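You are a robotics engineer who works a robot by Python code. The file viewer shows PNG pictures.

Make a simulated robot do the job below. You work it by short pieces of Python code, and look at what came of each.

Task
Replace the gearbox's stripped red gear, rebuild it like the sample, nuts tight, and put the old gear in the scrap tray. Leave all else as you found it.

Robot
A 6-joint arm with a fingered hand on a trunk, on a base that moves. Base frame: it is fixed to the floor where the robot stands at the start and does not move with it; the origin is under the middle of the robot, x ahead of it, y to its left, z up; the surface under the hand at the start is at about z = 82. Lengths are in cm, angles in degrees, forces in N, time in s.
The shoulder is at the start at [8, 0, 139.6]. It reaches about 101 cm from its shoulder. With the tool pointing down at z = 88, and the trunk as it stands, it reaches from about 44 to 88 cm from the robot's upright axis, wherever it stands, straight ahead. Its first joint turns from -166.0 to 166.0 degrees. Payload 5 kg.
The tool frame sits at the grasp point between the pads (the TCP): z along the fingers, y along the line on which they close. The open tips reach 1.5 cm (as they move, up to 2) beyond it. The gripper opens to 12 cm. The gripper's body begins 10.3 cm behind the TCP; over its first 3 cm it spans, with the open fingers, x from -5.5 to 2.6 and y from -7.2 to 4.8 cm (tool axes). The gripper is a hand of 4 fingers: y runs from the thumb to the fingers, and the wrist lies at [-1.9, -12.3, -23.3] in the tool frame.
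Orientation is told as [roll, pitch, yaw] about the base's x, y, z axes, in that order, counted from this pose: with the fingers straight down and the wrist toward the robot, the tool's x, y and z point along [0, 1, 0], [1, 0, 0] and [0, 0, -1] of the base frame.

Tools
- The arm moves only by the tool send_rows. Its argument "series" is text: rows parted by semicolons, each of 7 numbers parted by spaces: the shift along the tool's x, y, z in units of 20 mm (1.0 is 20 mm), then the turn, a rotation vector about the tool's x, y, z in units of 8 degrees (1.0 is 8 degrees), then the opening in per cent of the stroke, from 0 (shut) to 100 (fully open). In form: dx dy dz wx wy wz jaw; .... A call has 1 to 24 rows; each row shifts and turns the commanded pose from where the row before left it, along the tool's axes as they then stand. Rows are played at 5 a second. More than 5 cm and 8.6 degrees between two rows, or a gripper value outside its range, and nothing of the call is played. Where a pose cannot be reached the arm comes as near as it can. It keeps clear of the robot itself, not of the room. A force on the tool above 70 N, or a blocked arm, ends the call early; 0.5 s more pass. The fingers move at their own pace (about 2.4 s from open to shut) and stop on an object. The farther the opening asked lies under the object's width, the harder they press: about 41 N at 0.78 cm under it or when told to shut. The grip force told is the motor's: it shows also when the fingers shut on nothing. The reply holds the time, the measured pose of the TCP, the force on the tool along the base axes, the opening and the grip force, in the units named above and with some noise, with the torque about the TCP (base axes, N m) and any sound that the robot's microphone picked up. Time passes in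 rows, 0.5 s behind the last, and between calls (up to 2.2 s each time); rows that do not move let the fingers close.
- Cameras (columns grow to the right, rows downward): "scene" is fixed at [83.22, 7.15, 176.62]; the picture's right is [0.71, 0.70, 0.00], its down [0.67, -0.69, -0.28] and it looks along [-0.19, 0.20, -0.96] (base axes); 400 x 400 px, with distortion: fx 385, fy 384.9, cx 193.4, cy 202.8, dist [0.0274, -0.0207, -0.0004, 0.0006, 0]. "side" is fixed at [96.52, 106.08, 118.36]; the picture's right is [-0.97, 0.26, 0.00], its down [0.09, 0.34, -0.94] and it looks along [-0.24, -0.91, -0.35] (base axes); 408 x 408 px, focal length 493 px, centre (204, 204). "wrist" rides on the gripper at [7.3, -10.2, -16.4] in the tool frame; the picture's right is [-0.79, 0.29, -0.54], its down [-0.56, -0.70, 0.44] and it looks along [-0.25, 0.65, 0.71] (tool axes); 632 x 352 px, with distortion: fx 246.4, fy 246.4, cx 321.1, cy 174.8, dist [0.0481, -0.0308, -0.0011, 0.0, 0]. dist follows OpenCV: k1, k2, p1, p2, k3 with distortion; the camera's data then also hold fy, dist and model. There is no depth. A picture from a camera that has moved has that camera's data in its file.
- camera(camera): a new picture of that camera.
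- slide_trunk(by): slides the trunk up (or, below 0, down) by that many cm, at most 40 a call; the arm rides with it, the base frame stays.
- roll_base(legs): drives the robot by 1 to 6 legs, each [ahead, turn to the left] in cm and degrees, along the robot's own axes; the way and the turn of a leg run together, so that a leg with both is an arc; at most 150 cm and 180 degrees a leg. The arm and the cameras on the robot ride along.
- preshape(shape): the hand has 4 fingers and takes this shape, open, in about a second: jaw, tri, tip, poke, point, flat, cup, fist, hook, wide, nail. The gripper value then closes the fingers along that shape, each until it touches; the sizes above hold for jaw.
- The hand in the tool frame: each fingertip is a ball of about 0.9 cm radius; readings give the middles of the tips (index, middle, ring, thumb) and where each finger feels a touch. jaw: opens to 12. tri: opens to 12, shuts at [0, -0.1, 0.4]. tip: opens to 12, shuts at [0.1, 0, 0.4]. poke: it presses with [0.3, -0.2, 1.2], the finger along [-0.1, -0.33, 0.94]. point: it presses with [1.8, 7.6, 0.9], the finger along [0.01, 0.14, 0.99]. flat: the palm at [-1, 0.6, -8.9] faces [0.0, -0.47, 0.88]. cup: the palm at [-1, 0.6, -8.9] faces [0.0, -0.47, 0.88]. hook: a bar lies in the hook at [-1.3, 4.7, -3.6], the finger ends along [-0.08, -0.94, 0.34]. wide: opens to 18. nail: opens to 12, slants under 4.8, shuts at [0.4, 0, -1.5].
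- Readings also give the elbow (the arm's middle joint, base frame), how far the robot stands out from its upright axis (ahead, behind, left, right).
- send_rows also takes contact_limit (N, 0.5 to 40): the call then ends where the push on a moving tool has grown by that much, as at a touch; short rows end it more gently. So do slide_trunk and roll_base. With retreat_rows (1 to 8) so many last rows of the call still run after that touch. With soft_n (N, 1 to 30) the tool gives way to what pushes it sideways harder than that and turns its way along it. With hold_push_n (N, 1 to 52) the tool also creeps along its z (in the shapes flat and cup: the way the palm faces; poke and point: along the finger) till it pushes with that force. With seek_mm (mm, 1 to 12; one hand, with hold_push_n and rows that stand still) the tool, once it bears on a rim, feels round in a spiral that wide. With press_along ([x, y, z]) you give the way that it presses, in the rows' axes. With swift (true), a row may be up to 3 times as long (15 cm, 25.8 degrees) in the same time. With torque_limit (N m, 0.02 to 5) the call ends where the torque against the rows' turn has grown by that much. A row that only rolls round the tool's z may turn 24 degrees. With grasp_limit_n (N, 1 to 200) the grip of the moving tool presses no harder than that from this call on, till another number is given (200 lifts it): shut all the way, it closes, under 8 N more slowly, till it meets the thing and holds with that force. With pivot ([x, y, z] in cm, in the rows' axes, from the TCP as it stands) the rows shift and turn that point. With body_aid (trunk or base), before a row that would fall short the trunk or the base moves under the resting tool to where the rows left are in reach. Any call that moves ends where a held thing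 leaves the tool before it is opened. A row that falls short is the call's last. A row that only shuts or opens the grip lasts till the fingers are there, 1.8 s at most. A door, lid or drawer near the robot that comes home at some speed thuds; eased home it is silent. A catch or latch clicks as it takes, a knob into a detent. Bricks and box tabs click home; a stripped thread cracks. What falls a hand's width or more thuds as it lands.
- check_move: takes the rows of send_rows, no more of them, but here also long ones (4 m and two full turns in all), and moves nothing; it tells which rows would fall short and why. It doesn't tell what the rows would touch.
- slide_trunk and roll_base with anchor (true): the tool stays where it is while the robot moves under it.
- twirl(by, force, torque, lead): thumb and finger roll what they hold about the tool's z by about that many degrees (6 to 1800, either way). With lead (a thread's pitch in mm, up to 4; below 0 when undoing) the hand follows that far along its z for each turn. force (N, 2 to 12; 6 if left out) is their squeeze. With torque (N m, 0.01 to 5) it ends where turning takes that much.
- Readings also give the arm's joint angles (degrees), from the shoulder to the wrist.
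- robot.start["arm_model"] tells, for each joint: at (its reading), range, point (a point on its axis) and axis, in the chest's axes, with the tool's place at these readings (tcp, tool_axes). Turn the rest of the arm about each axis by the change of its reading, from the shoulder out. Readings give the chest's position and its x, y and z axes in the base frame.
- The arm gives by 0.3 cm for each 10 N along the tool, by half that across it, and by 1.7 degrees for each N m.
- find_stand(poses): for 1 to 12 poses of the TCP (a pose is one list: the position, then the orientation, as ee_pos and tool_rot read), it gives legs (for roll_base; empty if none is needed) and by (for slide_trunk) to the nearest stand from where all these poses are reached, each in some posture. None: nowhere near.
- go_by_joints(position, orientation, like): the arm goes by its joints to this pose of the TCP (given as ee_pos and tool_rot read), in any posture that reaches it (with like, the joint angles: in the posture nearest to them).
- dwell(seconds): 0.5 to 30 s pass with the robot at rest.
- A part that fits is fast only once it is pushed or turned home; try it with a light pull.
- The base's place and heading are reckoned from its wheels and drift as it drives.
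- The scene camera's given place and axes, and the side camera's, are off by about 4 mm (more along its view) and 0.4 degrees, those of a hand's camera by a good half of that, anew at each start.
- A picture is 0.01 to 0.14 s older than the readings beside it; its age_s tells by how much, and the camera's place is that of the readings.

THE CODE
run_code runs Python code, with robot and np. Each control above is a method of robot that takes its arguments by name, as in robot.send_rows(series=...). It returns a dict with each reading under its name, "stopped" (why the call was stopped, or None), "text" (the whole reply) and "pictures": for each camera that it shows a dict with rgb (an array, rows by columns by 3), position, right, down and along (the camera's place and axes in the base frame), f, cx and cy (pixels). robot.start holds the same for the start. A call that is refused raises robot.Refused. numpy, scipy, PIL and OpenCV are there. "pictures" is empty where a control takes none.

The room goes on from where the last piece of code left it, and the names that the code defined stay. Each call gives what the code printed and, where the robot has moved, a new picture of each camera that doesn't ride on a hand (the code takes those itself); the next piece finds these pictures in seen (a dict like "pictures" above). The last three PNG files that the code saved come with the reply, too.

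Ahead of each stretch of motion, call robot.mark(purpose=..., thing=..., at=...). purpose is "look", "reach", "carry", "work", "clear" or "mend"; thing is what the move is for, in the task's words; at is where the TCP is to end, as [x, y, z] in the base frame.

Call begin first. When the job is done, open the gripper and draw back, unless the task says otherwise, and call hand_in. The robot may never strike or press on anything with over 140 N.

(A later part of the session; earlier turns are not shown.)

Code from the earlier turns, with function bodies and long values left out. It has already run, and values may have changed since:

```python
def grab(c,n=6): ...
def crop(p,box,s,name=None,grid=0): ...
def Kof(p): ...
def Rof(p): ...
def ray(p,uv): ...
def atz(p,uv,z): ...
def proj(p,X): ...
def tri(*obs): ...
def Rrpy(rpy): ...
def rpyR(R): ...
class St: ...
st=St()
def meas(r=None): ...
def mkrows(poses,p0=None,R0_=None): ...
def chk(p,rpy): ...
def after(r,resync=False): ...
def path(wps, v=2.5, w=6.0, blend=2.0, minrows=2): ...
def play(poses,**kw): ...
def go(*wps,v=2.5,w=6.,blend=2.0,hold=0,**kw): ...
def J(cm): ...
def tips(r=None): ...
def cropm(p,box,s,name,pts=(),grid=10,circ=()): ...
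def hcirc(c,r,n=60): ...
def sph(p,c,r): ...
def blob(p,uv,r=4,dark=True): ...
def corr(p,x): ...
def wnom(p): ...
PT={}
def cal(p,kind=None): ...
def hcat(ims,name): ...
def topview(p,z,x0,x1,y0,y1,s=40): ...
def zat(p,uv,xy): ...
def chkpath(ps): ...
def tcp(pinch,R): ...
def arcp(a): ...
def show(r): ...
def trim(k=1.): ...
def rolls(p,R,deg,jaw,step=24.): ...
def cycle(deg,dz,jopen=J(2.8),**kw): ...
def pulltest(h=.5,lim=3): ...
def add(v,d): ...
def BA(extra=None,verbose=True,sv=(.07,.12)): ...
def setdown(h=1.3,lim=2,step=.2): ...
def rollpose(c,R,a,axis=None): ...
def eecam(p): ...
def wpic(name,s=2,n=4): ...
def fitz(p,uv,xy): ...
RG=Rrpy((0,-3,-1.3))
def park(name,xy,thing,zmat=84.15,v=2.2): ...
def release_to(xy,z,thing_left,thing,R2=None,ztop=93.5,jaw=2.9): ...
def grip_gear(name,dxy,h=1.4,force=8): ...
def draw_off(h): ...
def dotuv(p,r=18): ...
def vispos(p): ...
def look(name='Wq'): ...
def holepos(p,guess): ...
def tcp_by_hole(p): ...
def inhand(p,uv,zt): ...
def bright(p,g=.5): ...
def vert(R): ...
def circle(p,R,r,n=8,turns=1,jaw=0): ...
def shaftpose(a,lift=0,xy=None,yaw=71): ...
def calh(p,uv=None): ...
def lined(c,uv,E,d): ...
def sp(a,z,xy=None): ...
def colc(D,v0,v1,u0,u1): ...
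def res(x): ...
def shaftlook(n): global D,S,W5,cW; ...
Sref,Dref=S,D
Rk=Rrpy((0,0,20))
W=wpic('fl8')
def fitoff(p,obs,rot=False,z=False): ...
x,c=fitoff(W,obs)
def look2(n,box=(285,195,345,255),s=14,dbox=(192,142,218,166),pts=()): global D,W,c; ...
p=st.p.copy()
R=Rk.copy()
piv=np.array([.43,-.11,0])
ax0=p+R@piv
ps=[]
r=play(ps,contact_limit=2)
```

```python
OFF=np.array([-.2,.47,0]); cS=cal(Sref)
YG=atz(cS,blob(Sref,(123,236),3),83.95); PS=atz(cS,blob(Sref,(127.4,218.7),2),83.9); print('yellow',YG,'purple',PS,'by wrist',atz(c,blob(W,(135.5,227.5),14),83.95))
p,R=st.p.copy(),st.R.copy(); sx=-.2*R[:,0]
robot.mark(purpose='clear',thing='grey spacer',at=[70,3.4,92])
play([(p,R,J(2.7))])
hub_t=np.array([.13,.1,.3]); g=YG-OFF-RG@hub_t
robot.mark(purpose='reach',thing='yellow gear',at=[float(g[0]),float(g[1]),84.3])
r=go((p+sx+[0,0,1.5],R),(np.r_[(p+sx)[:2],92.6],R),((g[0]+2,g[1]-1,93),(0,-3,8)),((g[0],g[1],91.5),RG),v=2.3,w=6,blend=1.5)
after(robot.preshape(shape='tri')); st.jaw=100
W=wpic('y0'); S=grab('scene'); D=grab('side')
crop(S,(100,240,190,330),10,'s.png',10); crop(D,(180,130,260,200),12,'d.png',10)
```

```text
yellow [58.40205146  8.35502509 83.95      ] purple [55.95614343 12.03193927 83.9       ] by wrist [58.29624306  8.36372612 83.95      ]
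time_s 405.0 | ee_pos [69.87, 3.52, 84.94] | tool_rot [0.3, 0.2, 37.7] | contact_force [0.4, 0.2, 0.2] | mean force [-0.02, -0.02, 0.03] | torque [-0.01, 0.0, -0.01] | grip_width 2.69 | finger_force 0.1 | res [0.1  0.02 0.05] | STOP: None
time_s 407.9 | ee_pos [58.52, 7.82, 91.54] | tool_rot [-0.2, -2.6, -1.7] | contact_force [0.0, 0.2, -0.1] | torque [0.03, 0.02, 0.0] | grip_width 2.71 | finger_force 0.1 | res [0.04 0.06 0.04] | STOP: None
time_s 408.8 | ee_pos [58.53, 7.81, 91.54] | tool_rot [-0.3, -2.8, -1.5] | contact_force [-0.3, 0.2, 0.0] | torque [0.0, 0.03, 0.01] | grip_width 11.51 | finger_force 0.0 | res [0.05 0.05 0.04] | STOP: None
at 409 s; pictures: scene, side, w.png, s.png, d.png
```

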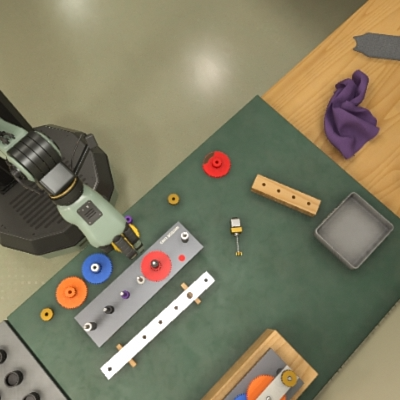

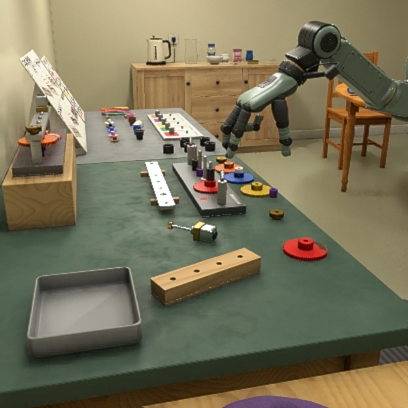

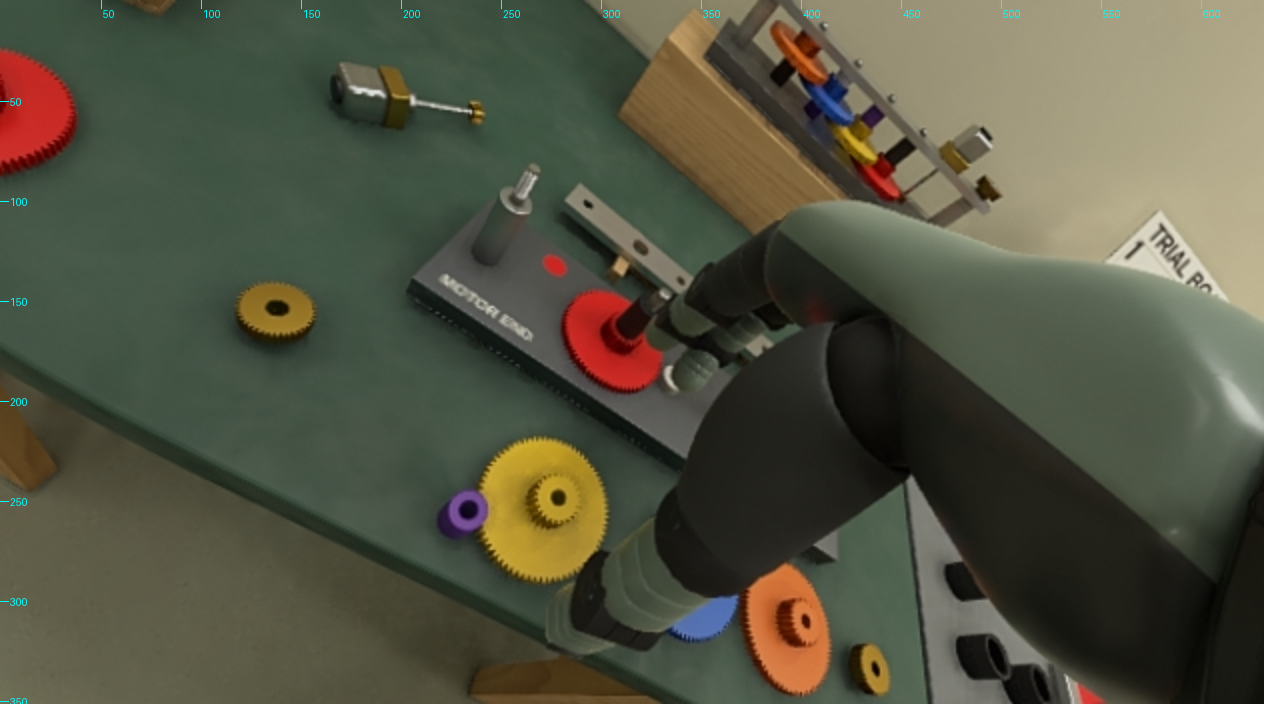

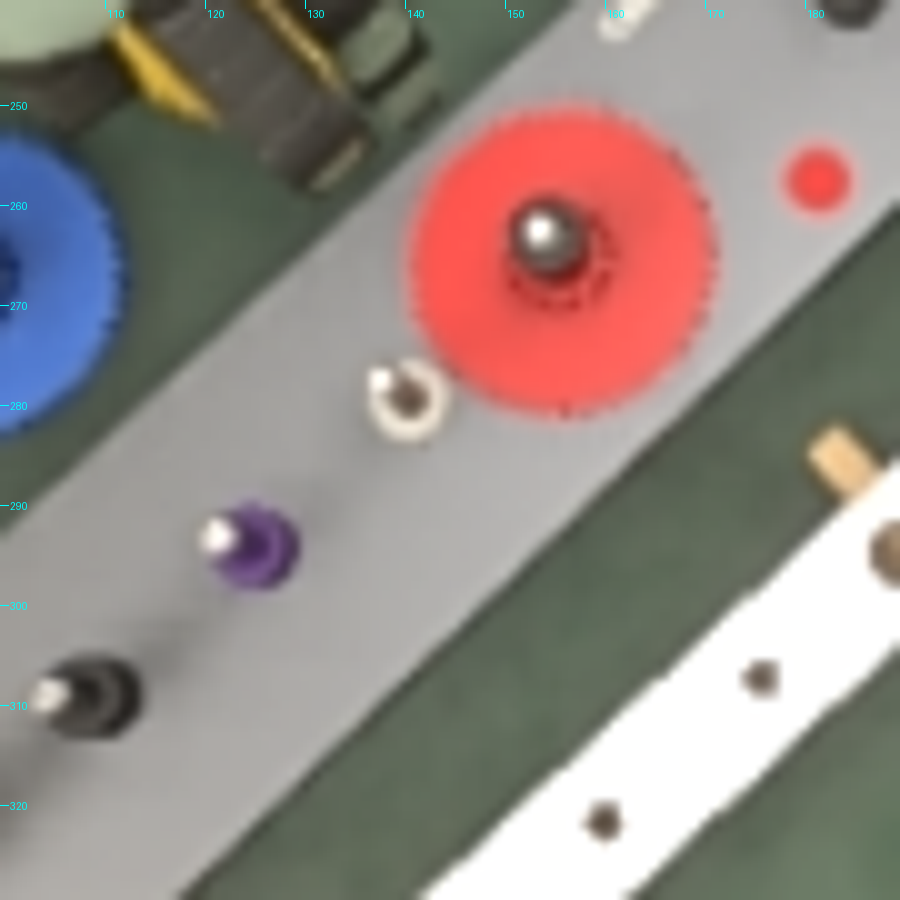

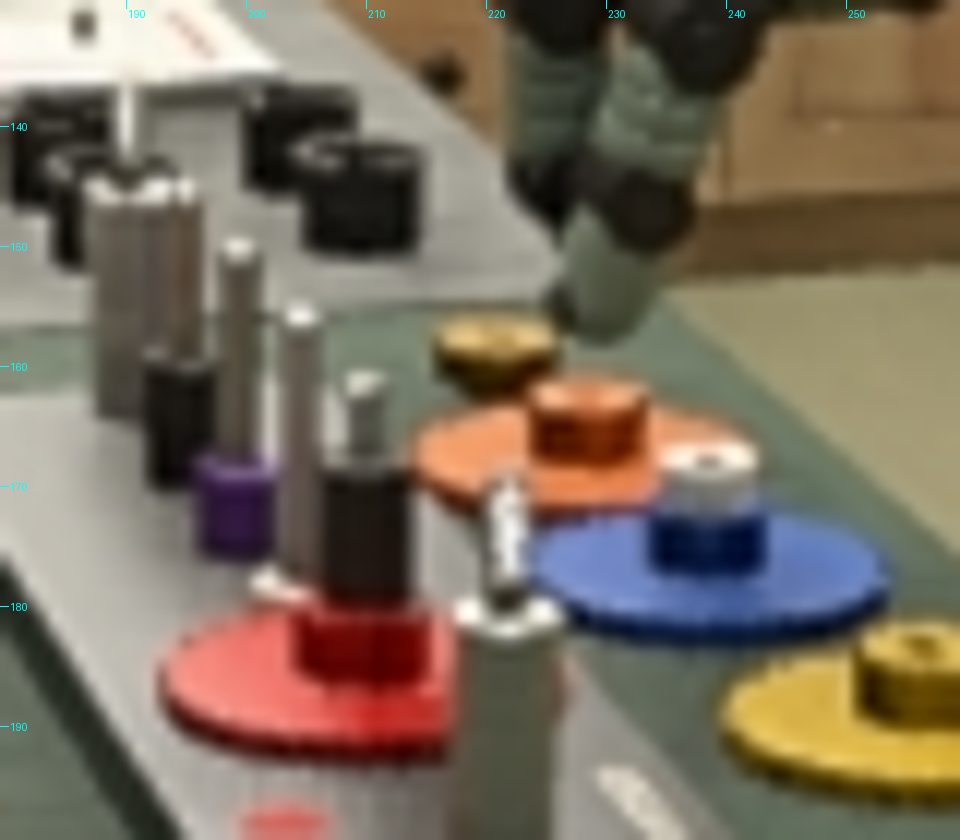

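```python
Ssh=S; Dsh=D
uv=blob(W,(279.4,248.6),6); Yo=atz(cal(W),uv,83.95); print(uv,Yo,YG-Yo)
g=Yo-RG@hub_t; print(g)
ps=path([((g[0],g[1],89.5),RG),((g[0],g[1],85.6),RG)],v=.75,w=6,blend=.5); ps=[(p,R,J(3.0)) for p,R,j in ps]
r=play(ps)
W=wpic('y1'); uv=blob(W,proj(cal(W),Yo)[0],6); Y1=atz(cal(W),uv,83.95); e,Re=W['ee']; print(uv,Y1,'in tool',Re.T@(Y1-e), r['fingertips'])
crop(bright(W,.8),(260,170,370,280),8,'a.png',10)
```

```text
(np.float64(278.74), np.float64(248.51)) [58.51070804  7.94887851 83.95      ] [-0.10865657  0.40614658  0.        ]
[58.39222469  7.8215338  84.24435526]
time_s 411.1 | ee_pos [58.42, 7.9, 85.74] | tool_rot [-0.3, -2.6, -1.5] | contact_force [0.4, 0.6, -0.4] | torque [0.02, 0.03, 0.01] | grip_width 2.96 | finger_force 0.0 | res [0.03 0.08 0.14] | STOP: None
(np.float64(310.12), np.float64(229.72)) [58.54432055  7.86782839 83.95      ] in tool [-0.00268693  0.04334995  1.81248005] [[1.17, 2.42, 0.54], [-1.09, 2.45, 0.53], [-3.26, -0.83, -6.48], [-0.1, -2.53, 0.37]]
at 411 s; pictures: scene, side, w.png, a.png
```

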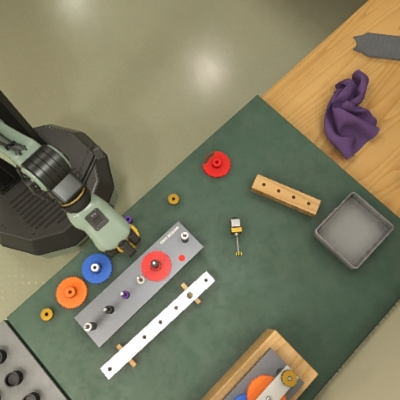

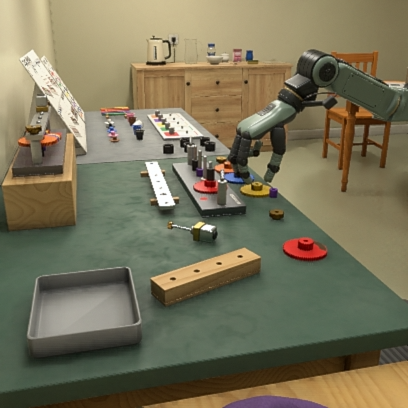

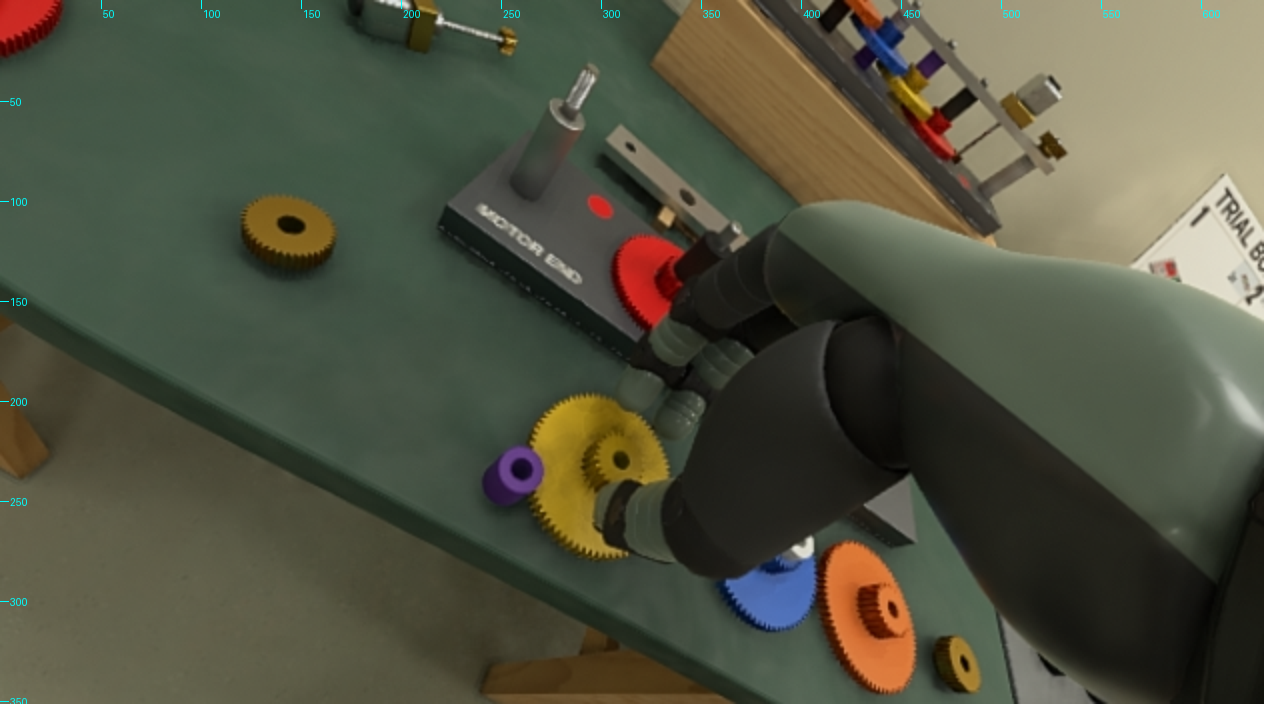

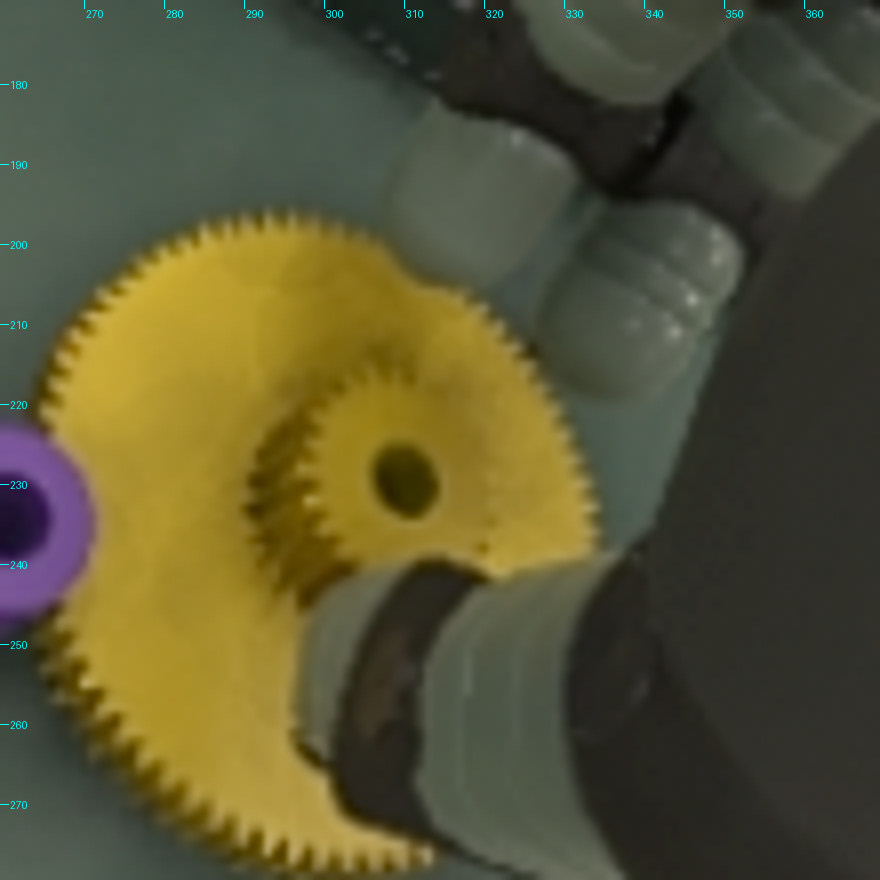

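```python
r=grip_gear('Y',(0.03,-.15),h=1.45,force=8)
W=wpic('y2'); crop(bright(W,.8),(260,170,370,280),8,'a.png',10)
```

```text
time_s 413.1 | ee_pos [58.66, 7.72, 84.46] | tool_rot [-0.3, -2.6, -1.5] | contact_force [0.1, 0.2, 0.8] | torque [-0.03, 0.01, -0.03] | grip_width 2.69 | finger_force 0.1 | touch [None, None, None, [0.37, -2.74, 1.56]] | res [0. 0. 0.] | STOP: stopped in row 6: the force on the tool changed by as much as was asked; the commanded pose now lies on the row's line, as far along as the tool got
time_s 414.6 | ee_pos [58.66, 7.72, 84.45] | tool_rot [-0.2, -2.6, -1.5] | contact_force [-0.7, 0.2, -0.4] | mean force [-0.02, -0.09, 0.27] | torque [0.01, 0.03, -0.02] | grip_width 1.37 | finger_force 6.1 | touch [[0.78, 1.08, 0.45], [-0.59, 0.97, 0.33], None, [-0.07, -0.99, 0.33]] | res [ 0.24  0.05 -0.04] | STOP: None
[[1.11, 1.68, 0.51], [-1.17, 1.59, 0.4], [-3.27, -0.77, -7.2], [0.03, -1.82, 0.38]]
at 415 s; pictures: scene, side, w.png, a.png
```

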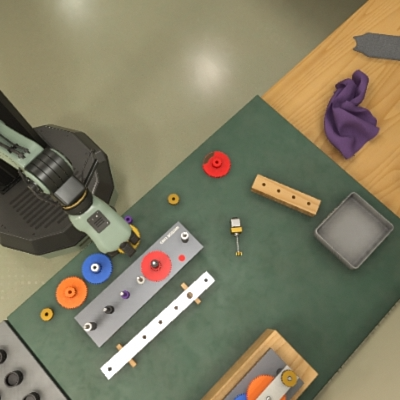

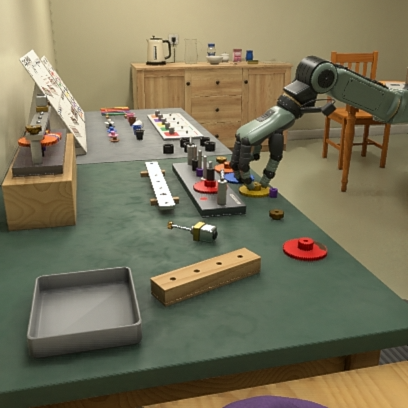

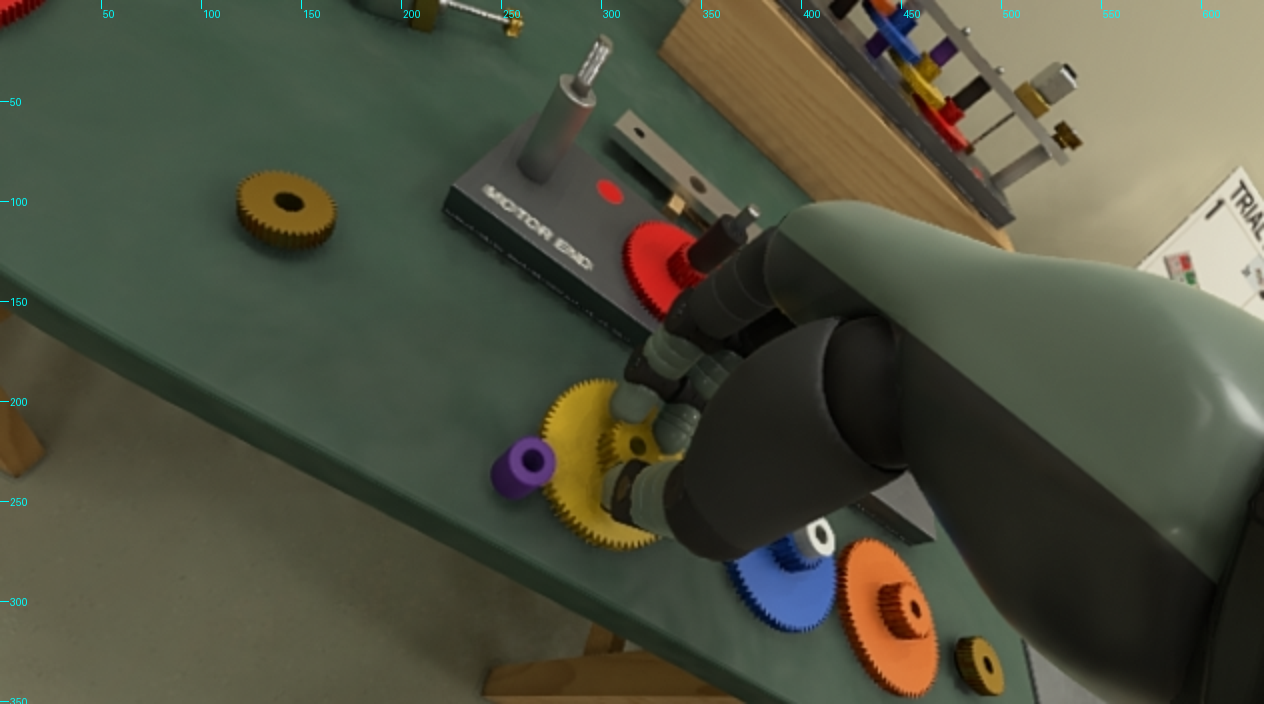

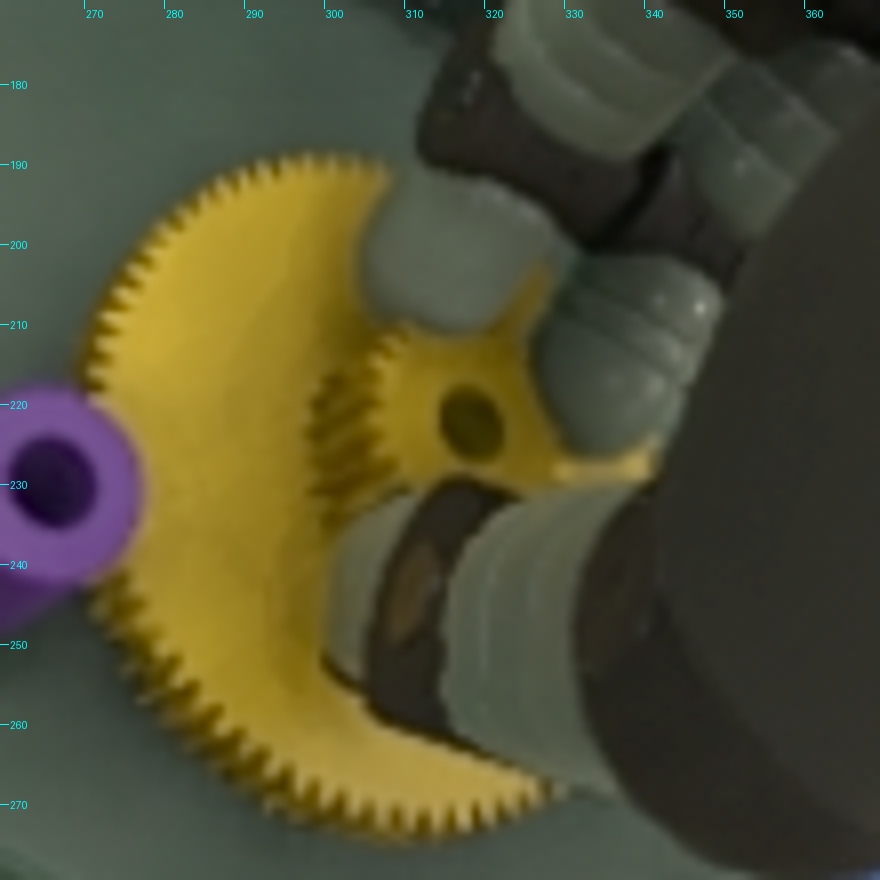

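```python
def shafttop(S,D,uvS,uvD):
    a=blob(S,uvS,2,False); X=atz(cal(S),a,90.1); print('scene',a,X.round(2),'side pred',proj(cal(D),X).round(1),'side seen',blob(D,uvD,2,False)); return X
print(shafttop(Ssh,Dsh,(137.4,277.4),(204.5,155.7)))
bore_t=inhand(W,blob(W,(318.4,222.3),5),.42); print(bore_t)
TY=np.array([69.25,4.24,90.1]); R=st.R.copy(); p=st.p.copy()
q=np.r_[(TY-OFF-R@bore_t)[:2],92.75]; print(q)
robot.mark(purpose='carry',thing='yellow gear',at=[float(q[0]),float(q[1]),87.3])
r=go((p+[.35,-.35,.8],R,0),(p+[1.2,-1,7.2],R,0),((p[0]+5,p[1]-2.5,93.8),R,0),((q[0],q[1],93.6),R,0),(q,R,0),v=1.8,blend=1.2)
def lookgear(n,T,dbox):
    global W,D,c,bt
    W=wpic(n); D=grab('side'); x,c=fitoff(W,[(PT['dot'],dotuv(W)[0])]); x=x[:3]
    uv=blob(W,(318.4,222.3),5); bt=inhand(W,uv,.42); e,Re=W['ee']; B=e+x+Re@bt; print('bore',uv,B.round(2),'err',(T-B).round(2)[:2],'side pred',proj(cal(D),B-[0,0,1.5]).round(1))
    cropm(c|{'rgb':bright(W,.8)['rgb']},(240,170,370,290),7,'a.png',pts=[np.r_[T[:2],z] for z in (84,85,90.1)],grid=10)
    crop(D,dbox,20,'d.png',5); return x,B
x,B=lookgear('y3',TY,(180,135,230,175))
```

```text
scene (np.float64(137.45), np.float64(277.65)) [69.28  4.2  90.1 ] side pred [[204.2 155.5]] side seen (np.float64(204.43), np.float64(155.65))
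[69.28328615  4.19618106 90.1       ]
[0.08886095 0.21956667 0.42      ]
[69.20679922  3.68663517 92.75      ]
time_s 417.3 | ee_pos [69.33, 3.66, 92.86] | tool_rot [-0.2, -2.6, -1.4] | contact_force [-0.5, -0.6, 0.1] | torque [-0.02, 0.03, -0.01] | grip_width 1.36 | finger_force 4.9 | touch [[0.74, 1.11, 0.51], [-0.71, 0.95, 0.42], None, [-0.15, -1.02, 0.43]] | res [ 0.12 -0.03  0.11] | STOP: None
off [-0.18  0.52 -0.    0.  ] res [-0.  0. -0.  0.]
bore (np.float64(318.99), np.float64(222.23)) [69.45  4.21 92.36] err [-0.2   0.03] side pred [[203.5 152.2]]
at 417 s; pictures: scene, side, w.png, a.png, d.png
```

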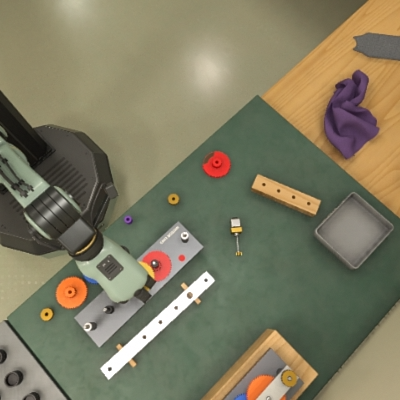

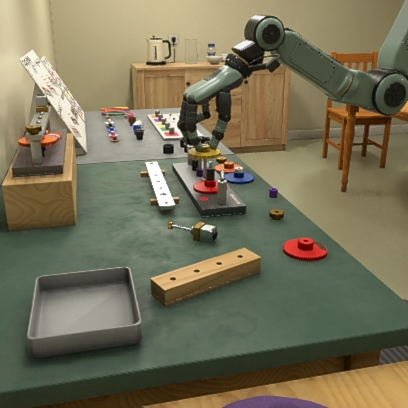

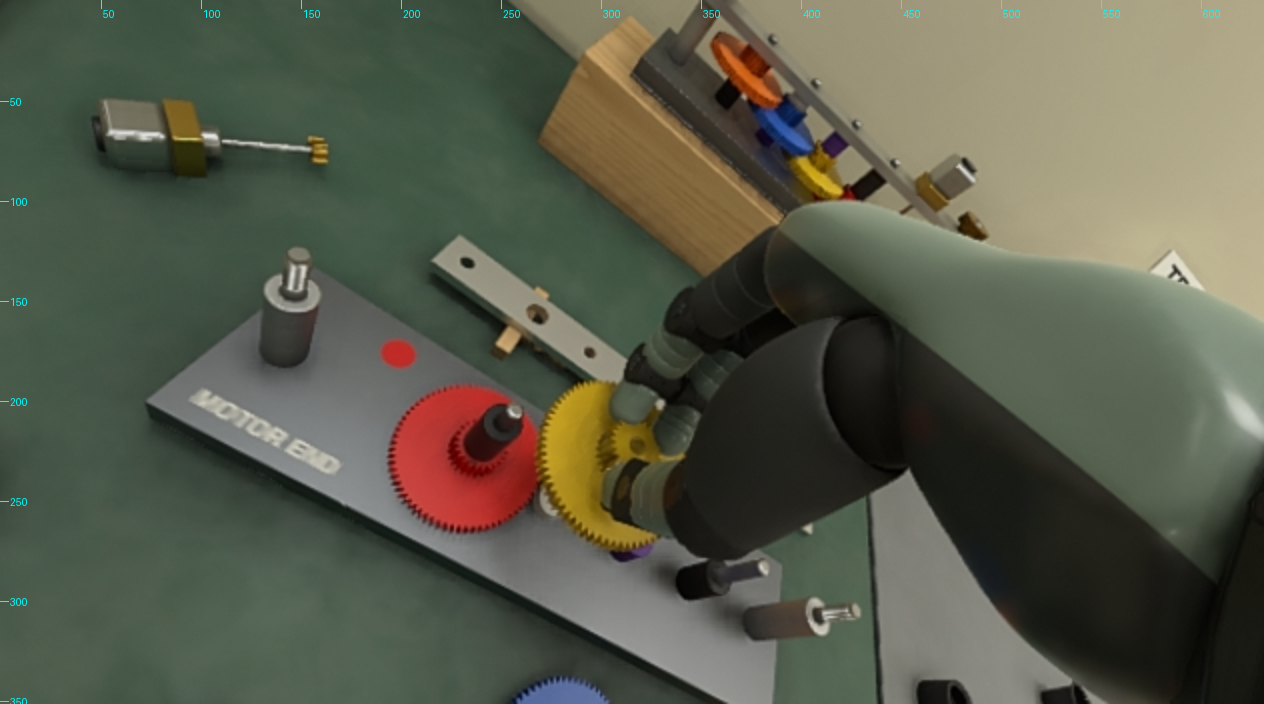

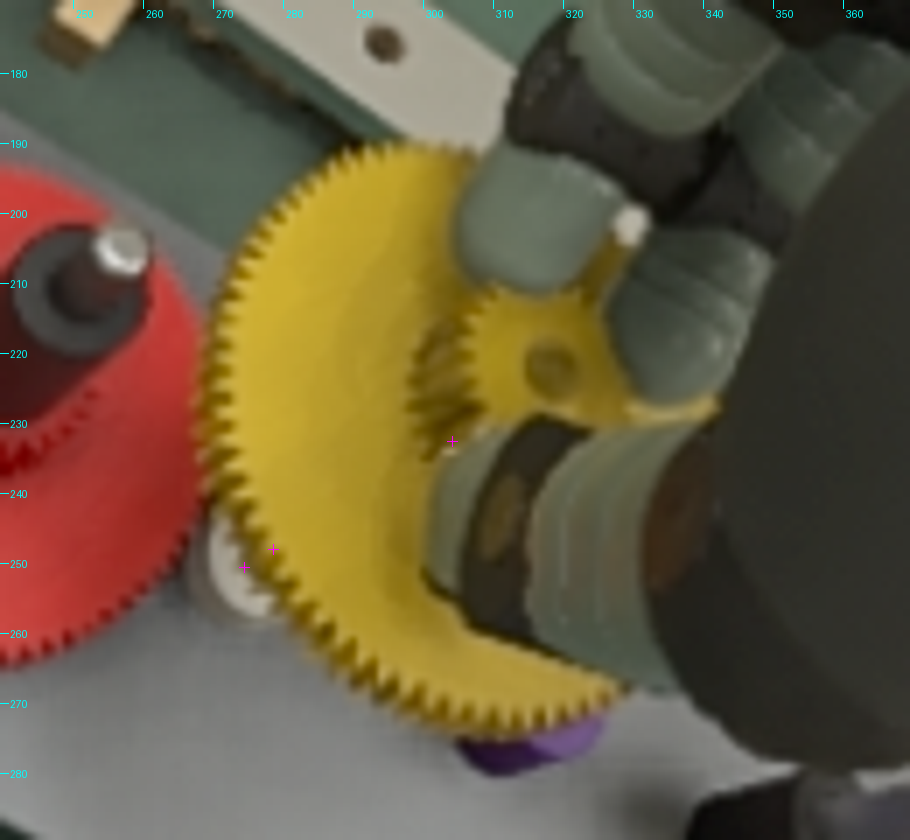

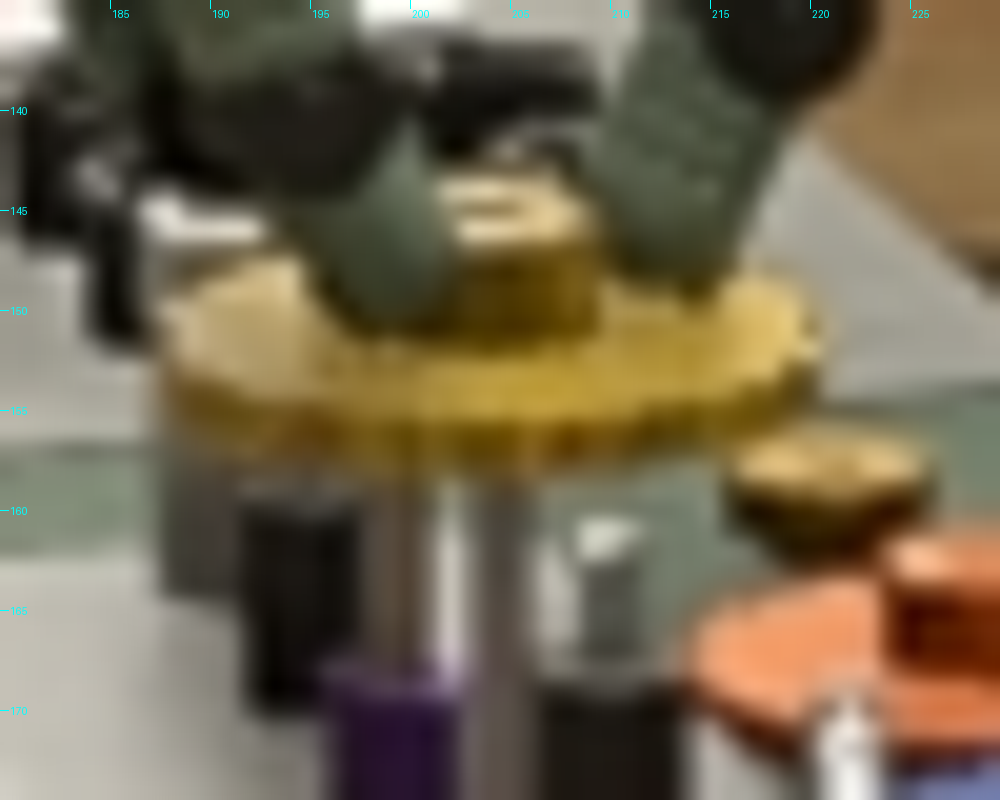

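```python
def thread_on(dxy,depths=(.1,.25,.4,.55,.75,1.0,1.3),lim=1.3,rc=.27,push=1.3):
    p=st.p+[dxy[0],dxy[1],0]; R=st.R.copy()
    r=play([(p-[0,0,z],R,0) for z in depths],contact_limit=lim)
    if r['stopped']:
        st.p=np.r_[p[:2],st.p[2]]; st.R=R; p=st.p.copy()
        r=play(circle(p,R,rc,10,1.5)+[(p,R,0)]*2,hold_push_n=push,press_along=vert(R)); st.p=np.r_[p[:2],st.p[2]]; st.R=R
    return r
r=thread_on((-.15,0))
x,B=lookgear('y4',TY,(180,135,230,175))
```

```text
time_s 419.1 | ee_pos [69.07, 3.73, 91.43] | tool_rot [-0.2, -2.8, -1.5] | contact_force [-0.4, -0.2, 0.0] | torque [0.0, 0.04, -0.03] | grip_width 1.4 | finger_force 5.2 | touch [[0.78, 1.06, 0.52], [-0.71, 0.85, 0.42], None, [-0.1, -1.0, 0.43]] | res [ 0.01  0.04 -0.02] | STOP: None
off [-0.14  0.52  0.   -0.  ] res [-0.  0.  0. -0.]
bore (np.float64(318.59), np.float64(222.72)) [69.17  4.32 91.07] err [ 0.08 -0.08] side pred [[204.9 157.9]]
at 419 s; pictures: scene, side, w.png, a.png, d.png
```

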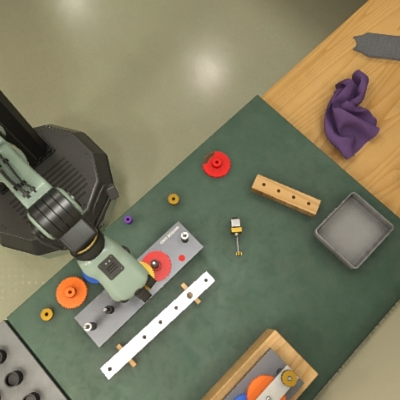

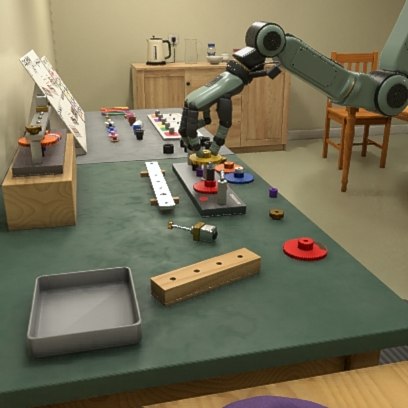

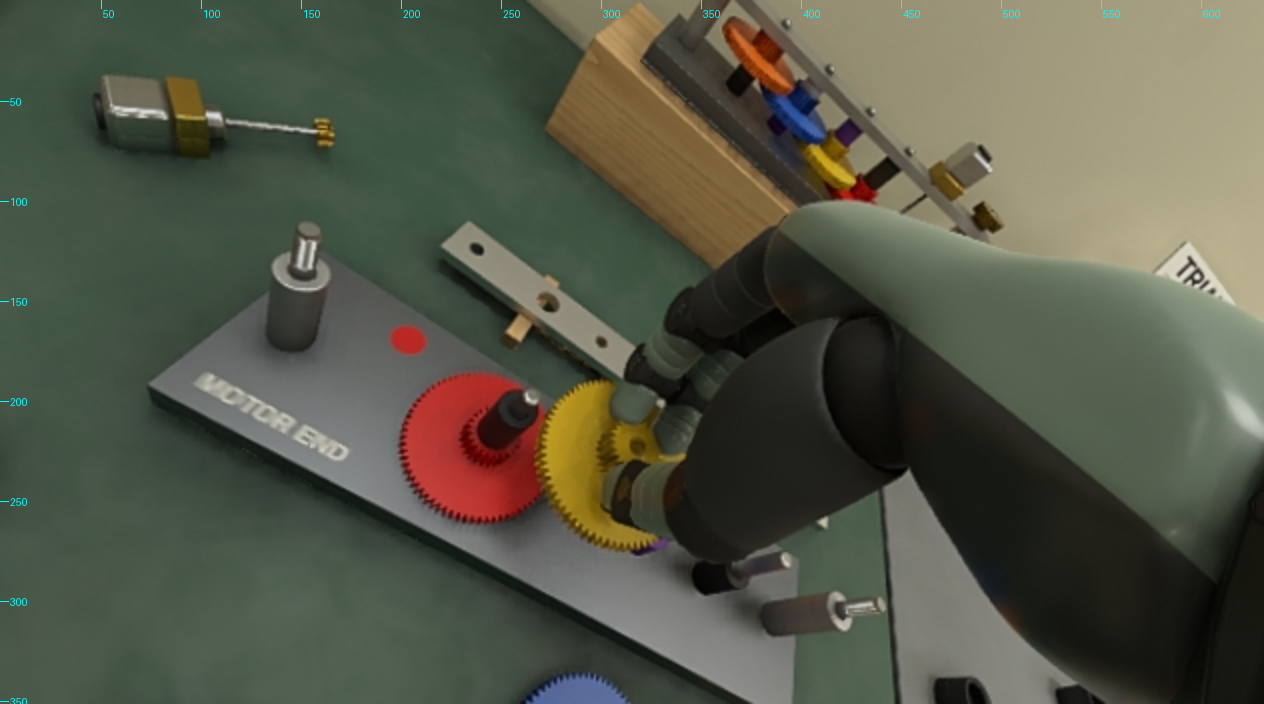

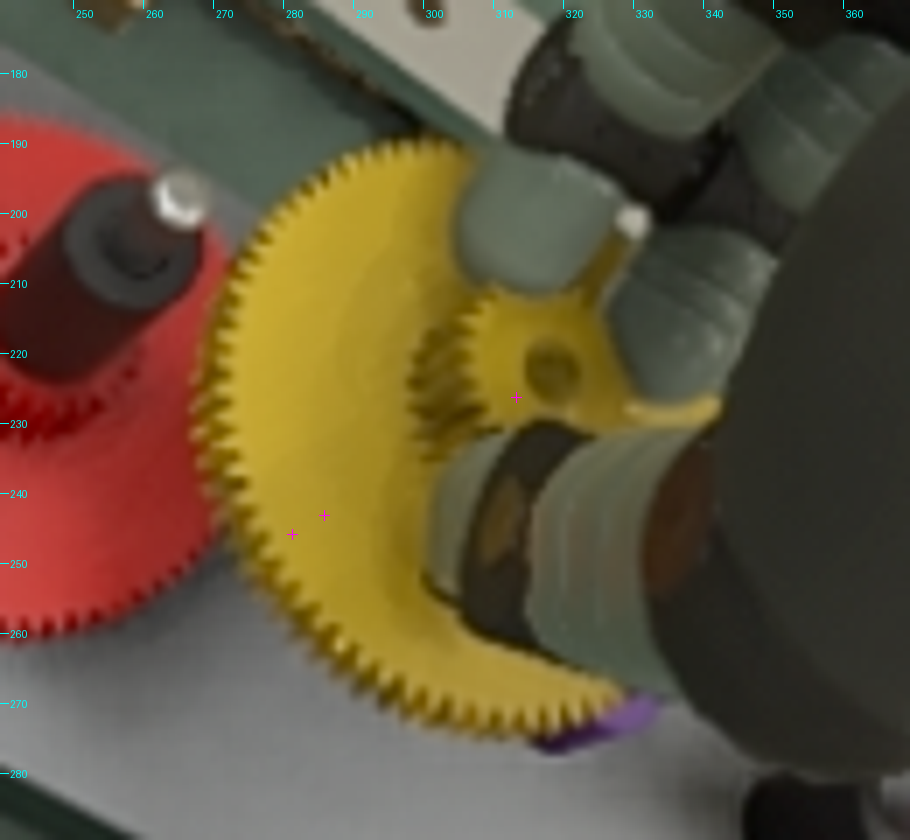

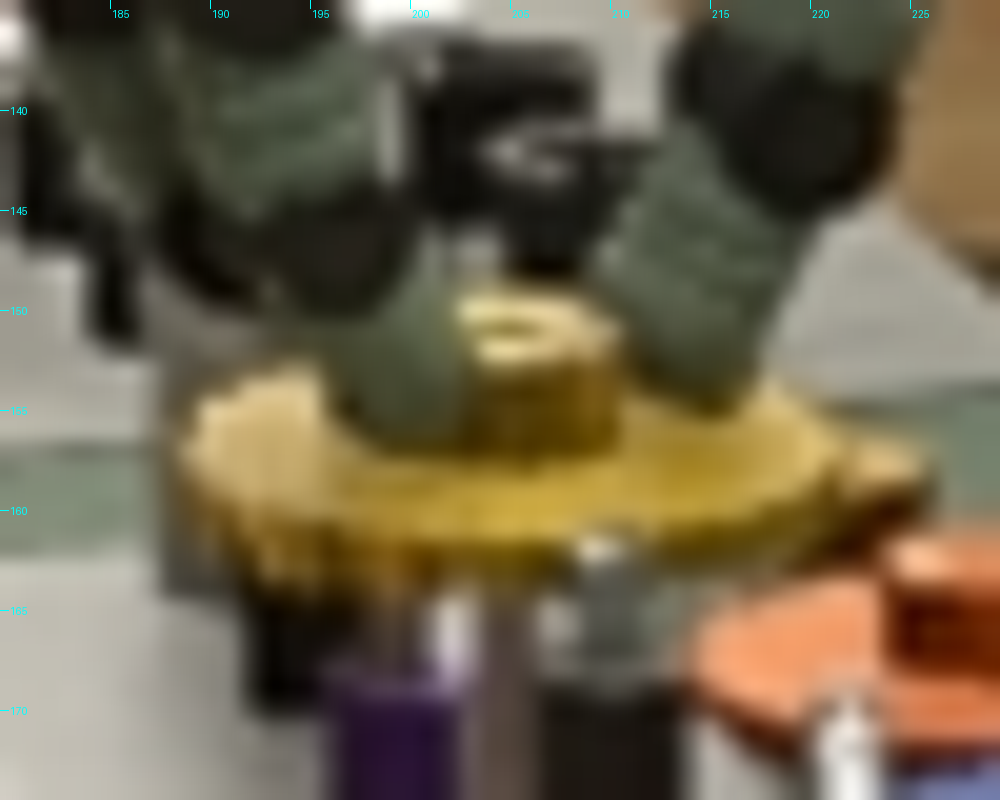

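```python
p=st.p+[.05,-.05,0]; R=st.R.copy()
zs=[91.1,90.5,89.8,89.1,88.6,88.25,88.0,87.75,87.5,87.3,87.1,86.95]
r=play([(np.r_[p[:2],z],R,0) for z in zs],contact_limit=2)
x,B=lookgear('y5',TY,(180,155,230,195))
```

```text
time_s 422.2 | ee_pos [69.22, 3.65, 87.27] | tool_rot [-0.2, -2.8, -1.5] | contact_force [-0.4, 0.4, 0.5] | torque [0.0, -0.03, -0.01] | grip_width 1.34 | finger_force 6.4 | touch [[0.74, 1.0, 0.52], [-0.72, 0.87, 0.44], None, [-0.13, -0.98, 0.47]] | res [0. 0. 0.] | STOP: stopped in row 12: the force on the tool changed by as much as was asked; the commanded pose now lies on the row's line, as far along as the tool got
off [-0.15  0.51  0.   -0.  ] res [-0. -0.  0. -0.]
bore (np.float64(316.23), np.float64(221.0)) [69.29  4.54 86.77] err [-0.04 -0.3 ] side pred [[204.6 176.8]]
at 422 s; pictures: scene, side, w.png, a.png, d.png
```

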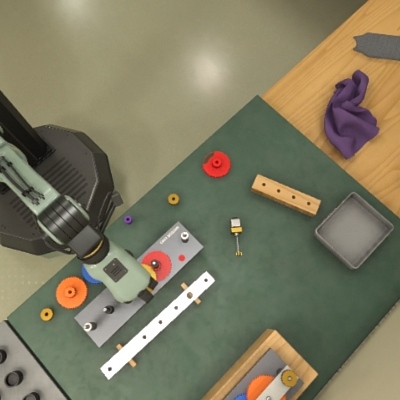

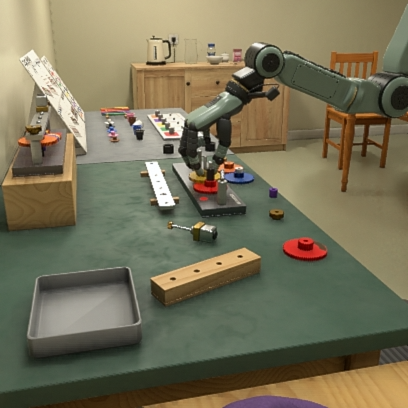

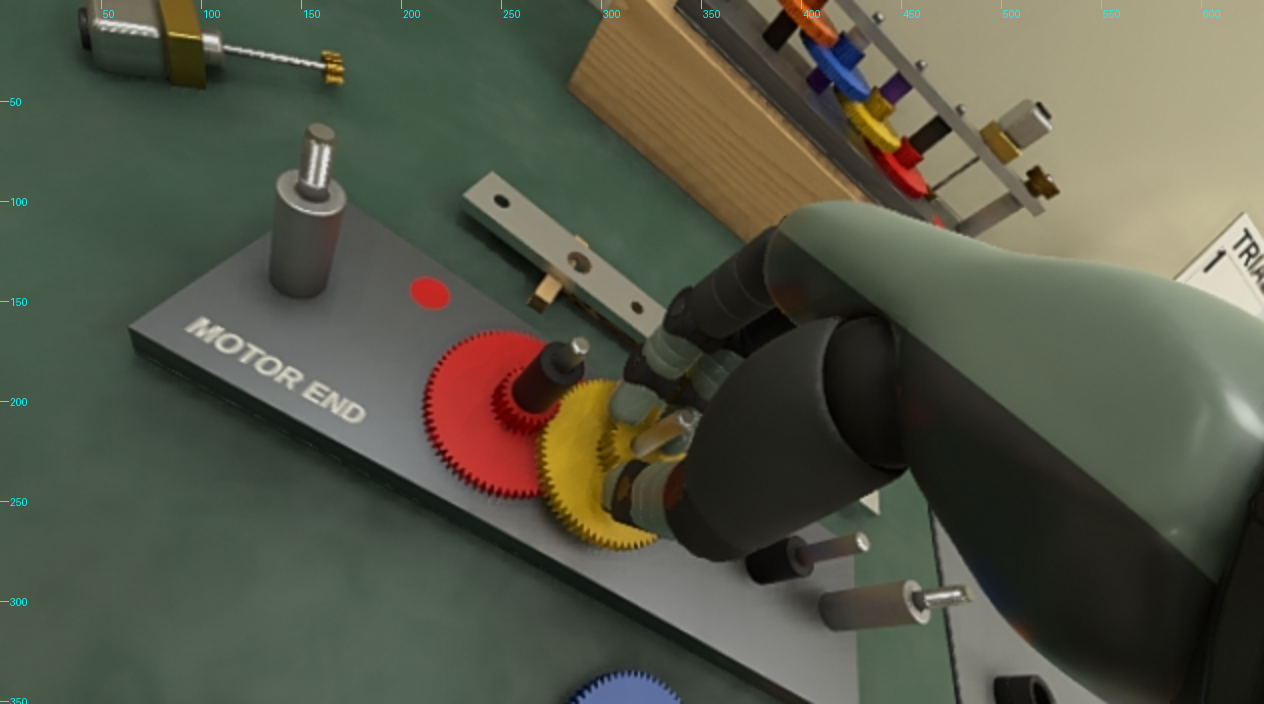

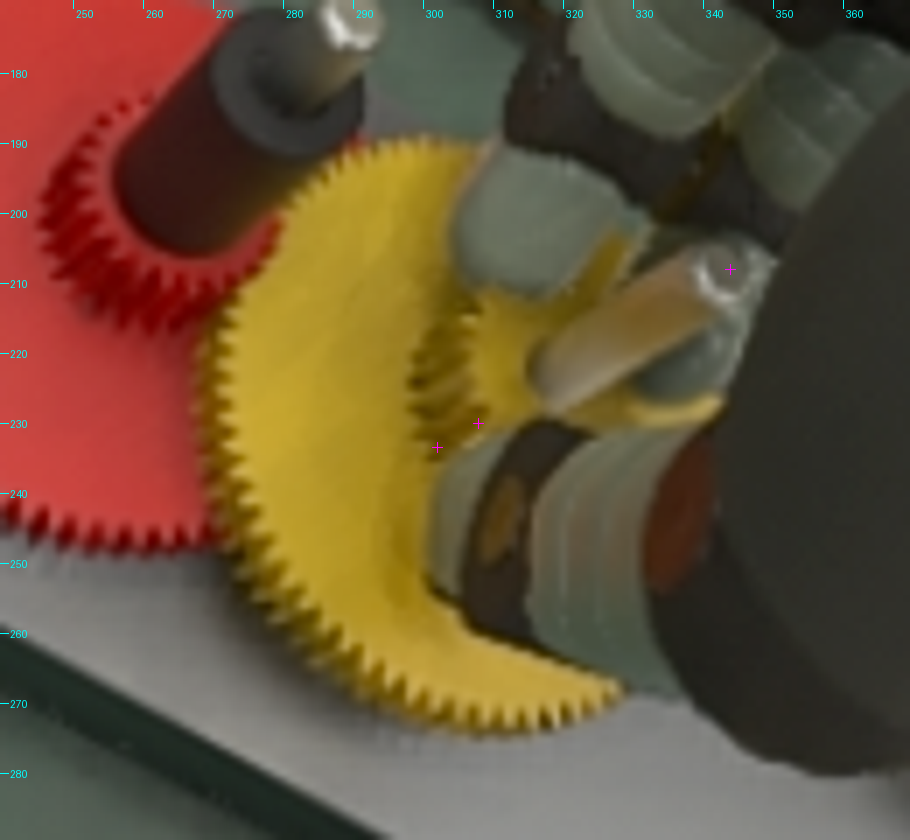

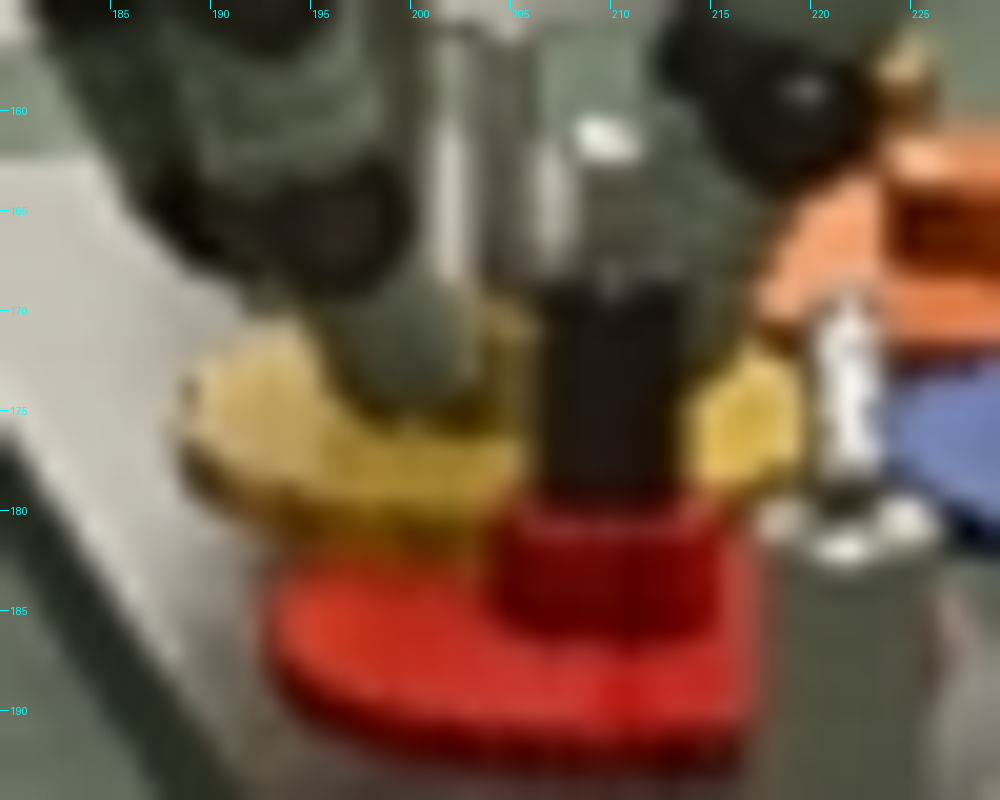

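```python
OFF=np.array([-.14,.47,0]); sp_t=np.array([0.03,.2,0]); g=PS-OFF-RG@sp_t
r=release_to(g[:2],85.8,'yellow gear','purple spacer',R2=RG,ztop=92.8,jaw=2.6)
W=wpic('p0'); uv=blob(W,proj(cal(W),PS-OFF)[0],6); P1=atz(cal(W),uv,83.92); e,Re=W['ee']; print(uv,P1,'in tool',Re.T@(P1-e), r['fingertips'])
crop(bright(W,.8),(260,170,370,280),8,'a.png',10)
Ssh=grab('scene'); Dsh=grab('side'); crop(Ssh,(100,240,190,330),10,'s.png',10)
```

```text
time_s 423.8 | ee_pos [69.08, 3.65, 87.25] | tool_rot [-0.2, -2.8, -1.5] | contact_force [0.3, 0.3, -0.1] | torque [0.01, 0.02, -0.02] | grip_width 2.89 | finger_force 0.0 | touch [None, None, None, [0.51, -2.99, 1.57]] | res [-0.14  0.    0.01] | STOP: None
time_s 426.9 | ee_pos [55.93, 11.51, 85.57] | tool_rot [0.2, -3.2, -1.1] | contact_force [0.7, 0.1, -0.3] | torque [-0.03, 0.0, 0.01] | grip_width 2.65 | finger_force 0.2 | res [ 0.03 -0.03 -0.23] | STOP: None
(np.float64(308.39), np.float64(230.04)) [55.88221979 11.72819839 83.92      ] in tool [ 0.19857742 -0.15863704  1.66319107] [[1.13, 2.21, 0.49], [-1.21, 2.2, 0.52], [-3.27, -0.92, -6.51], [-0.02, -2.41, 0.41]]
at 427 s; pictures: scene, side, w.png, a.png, s.png
```

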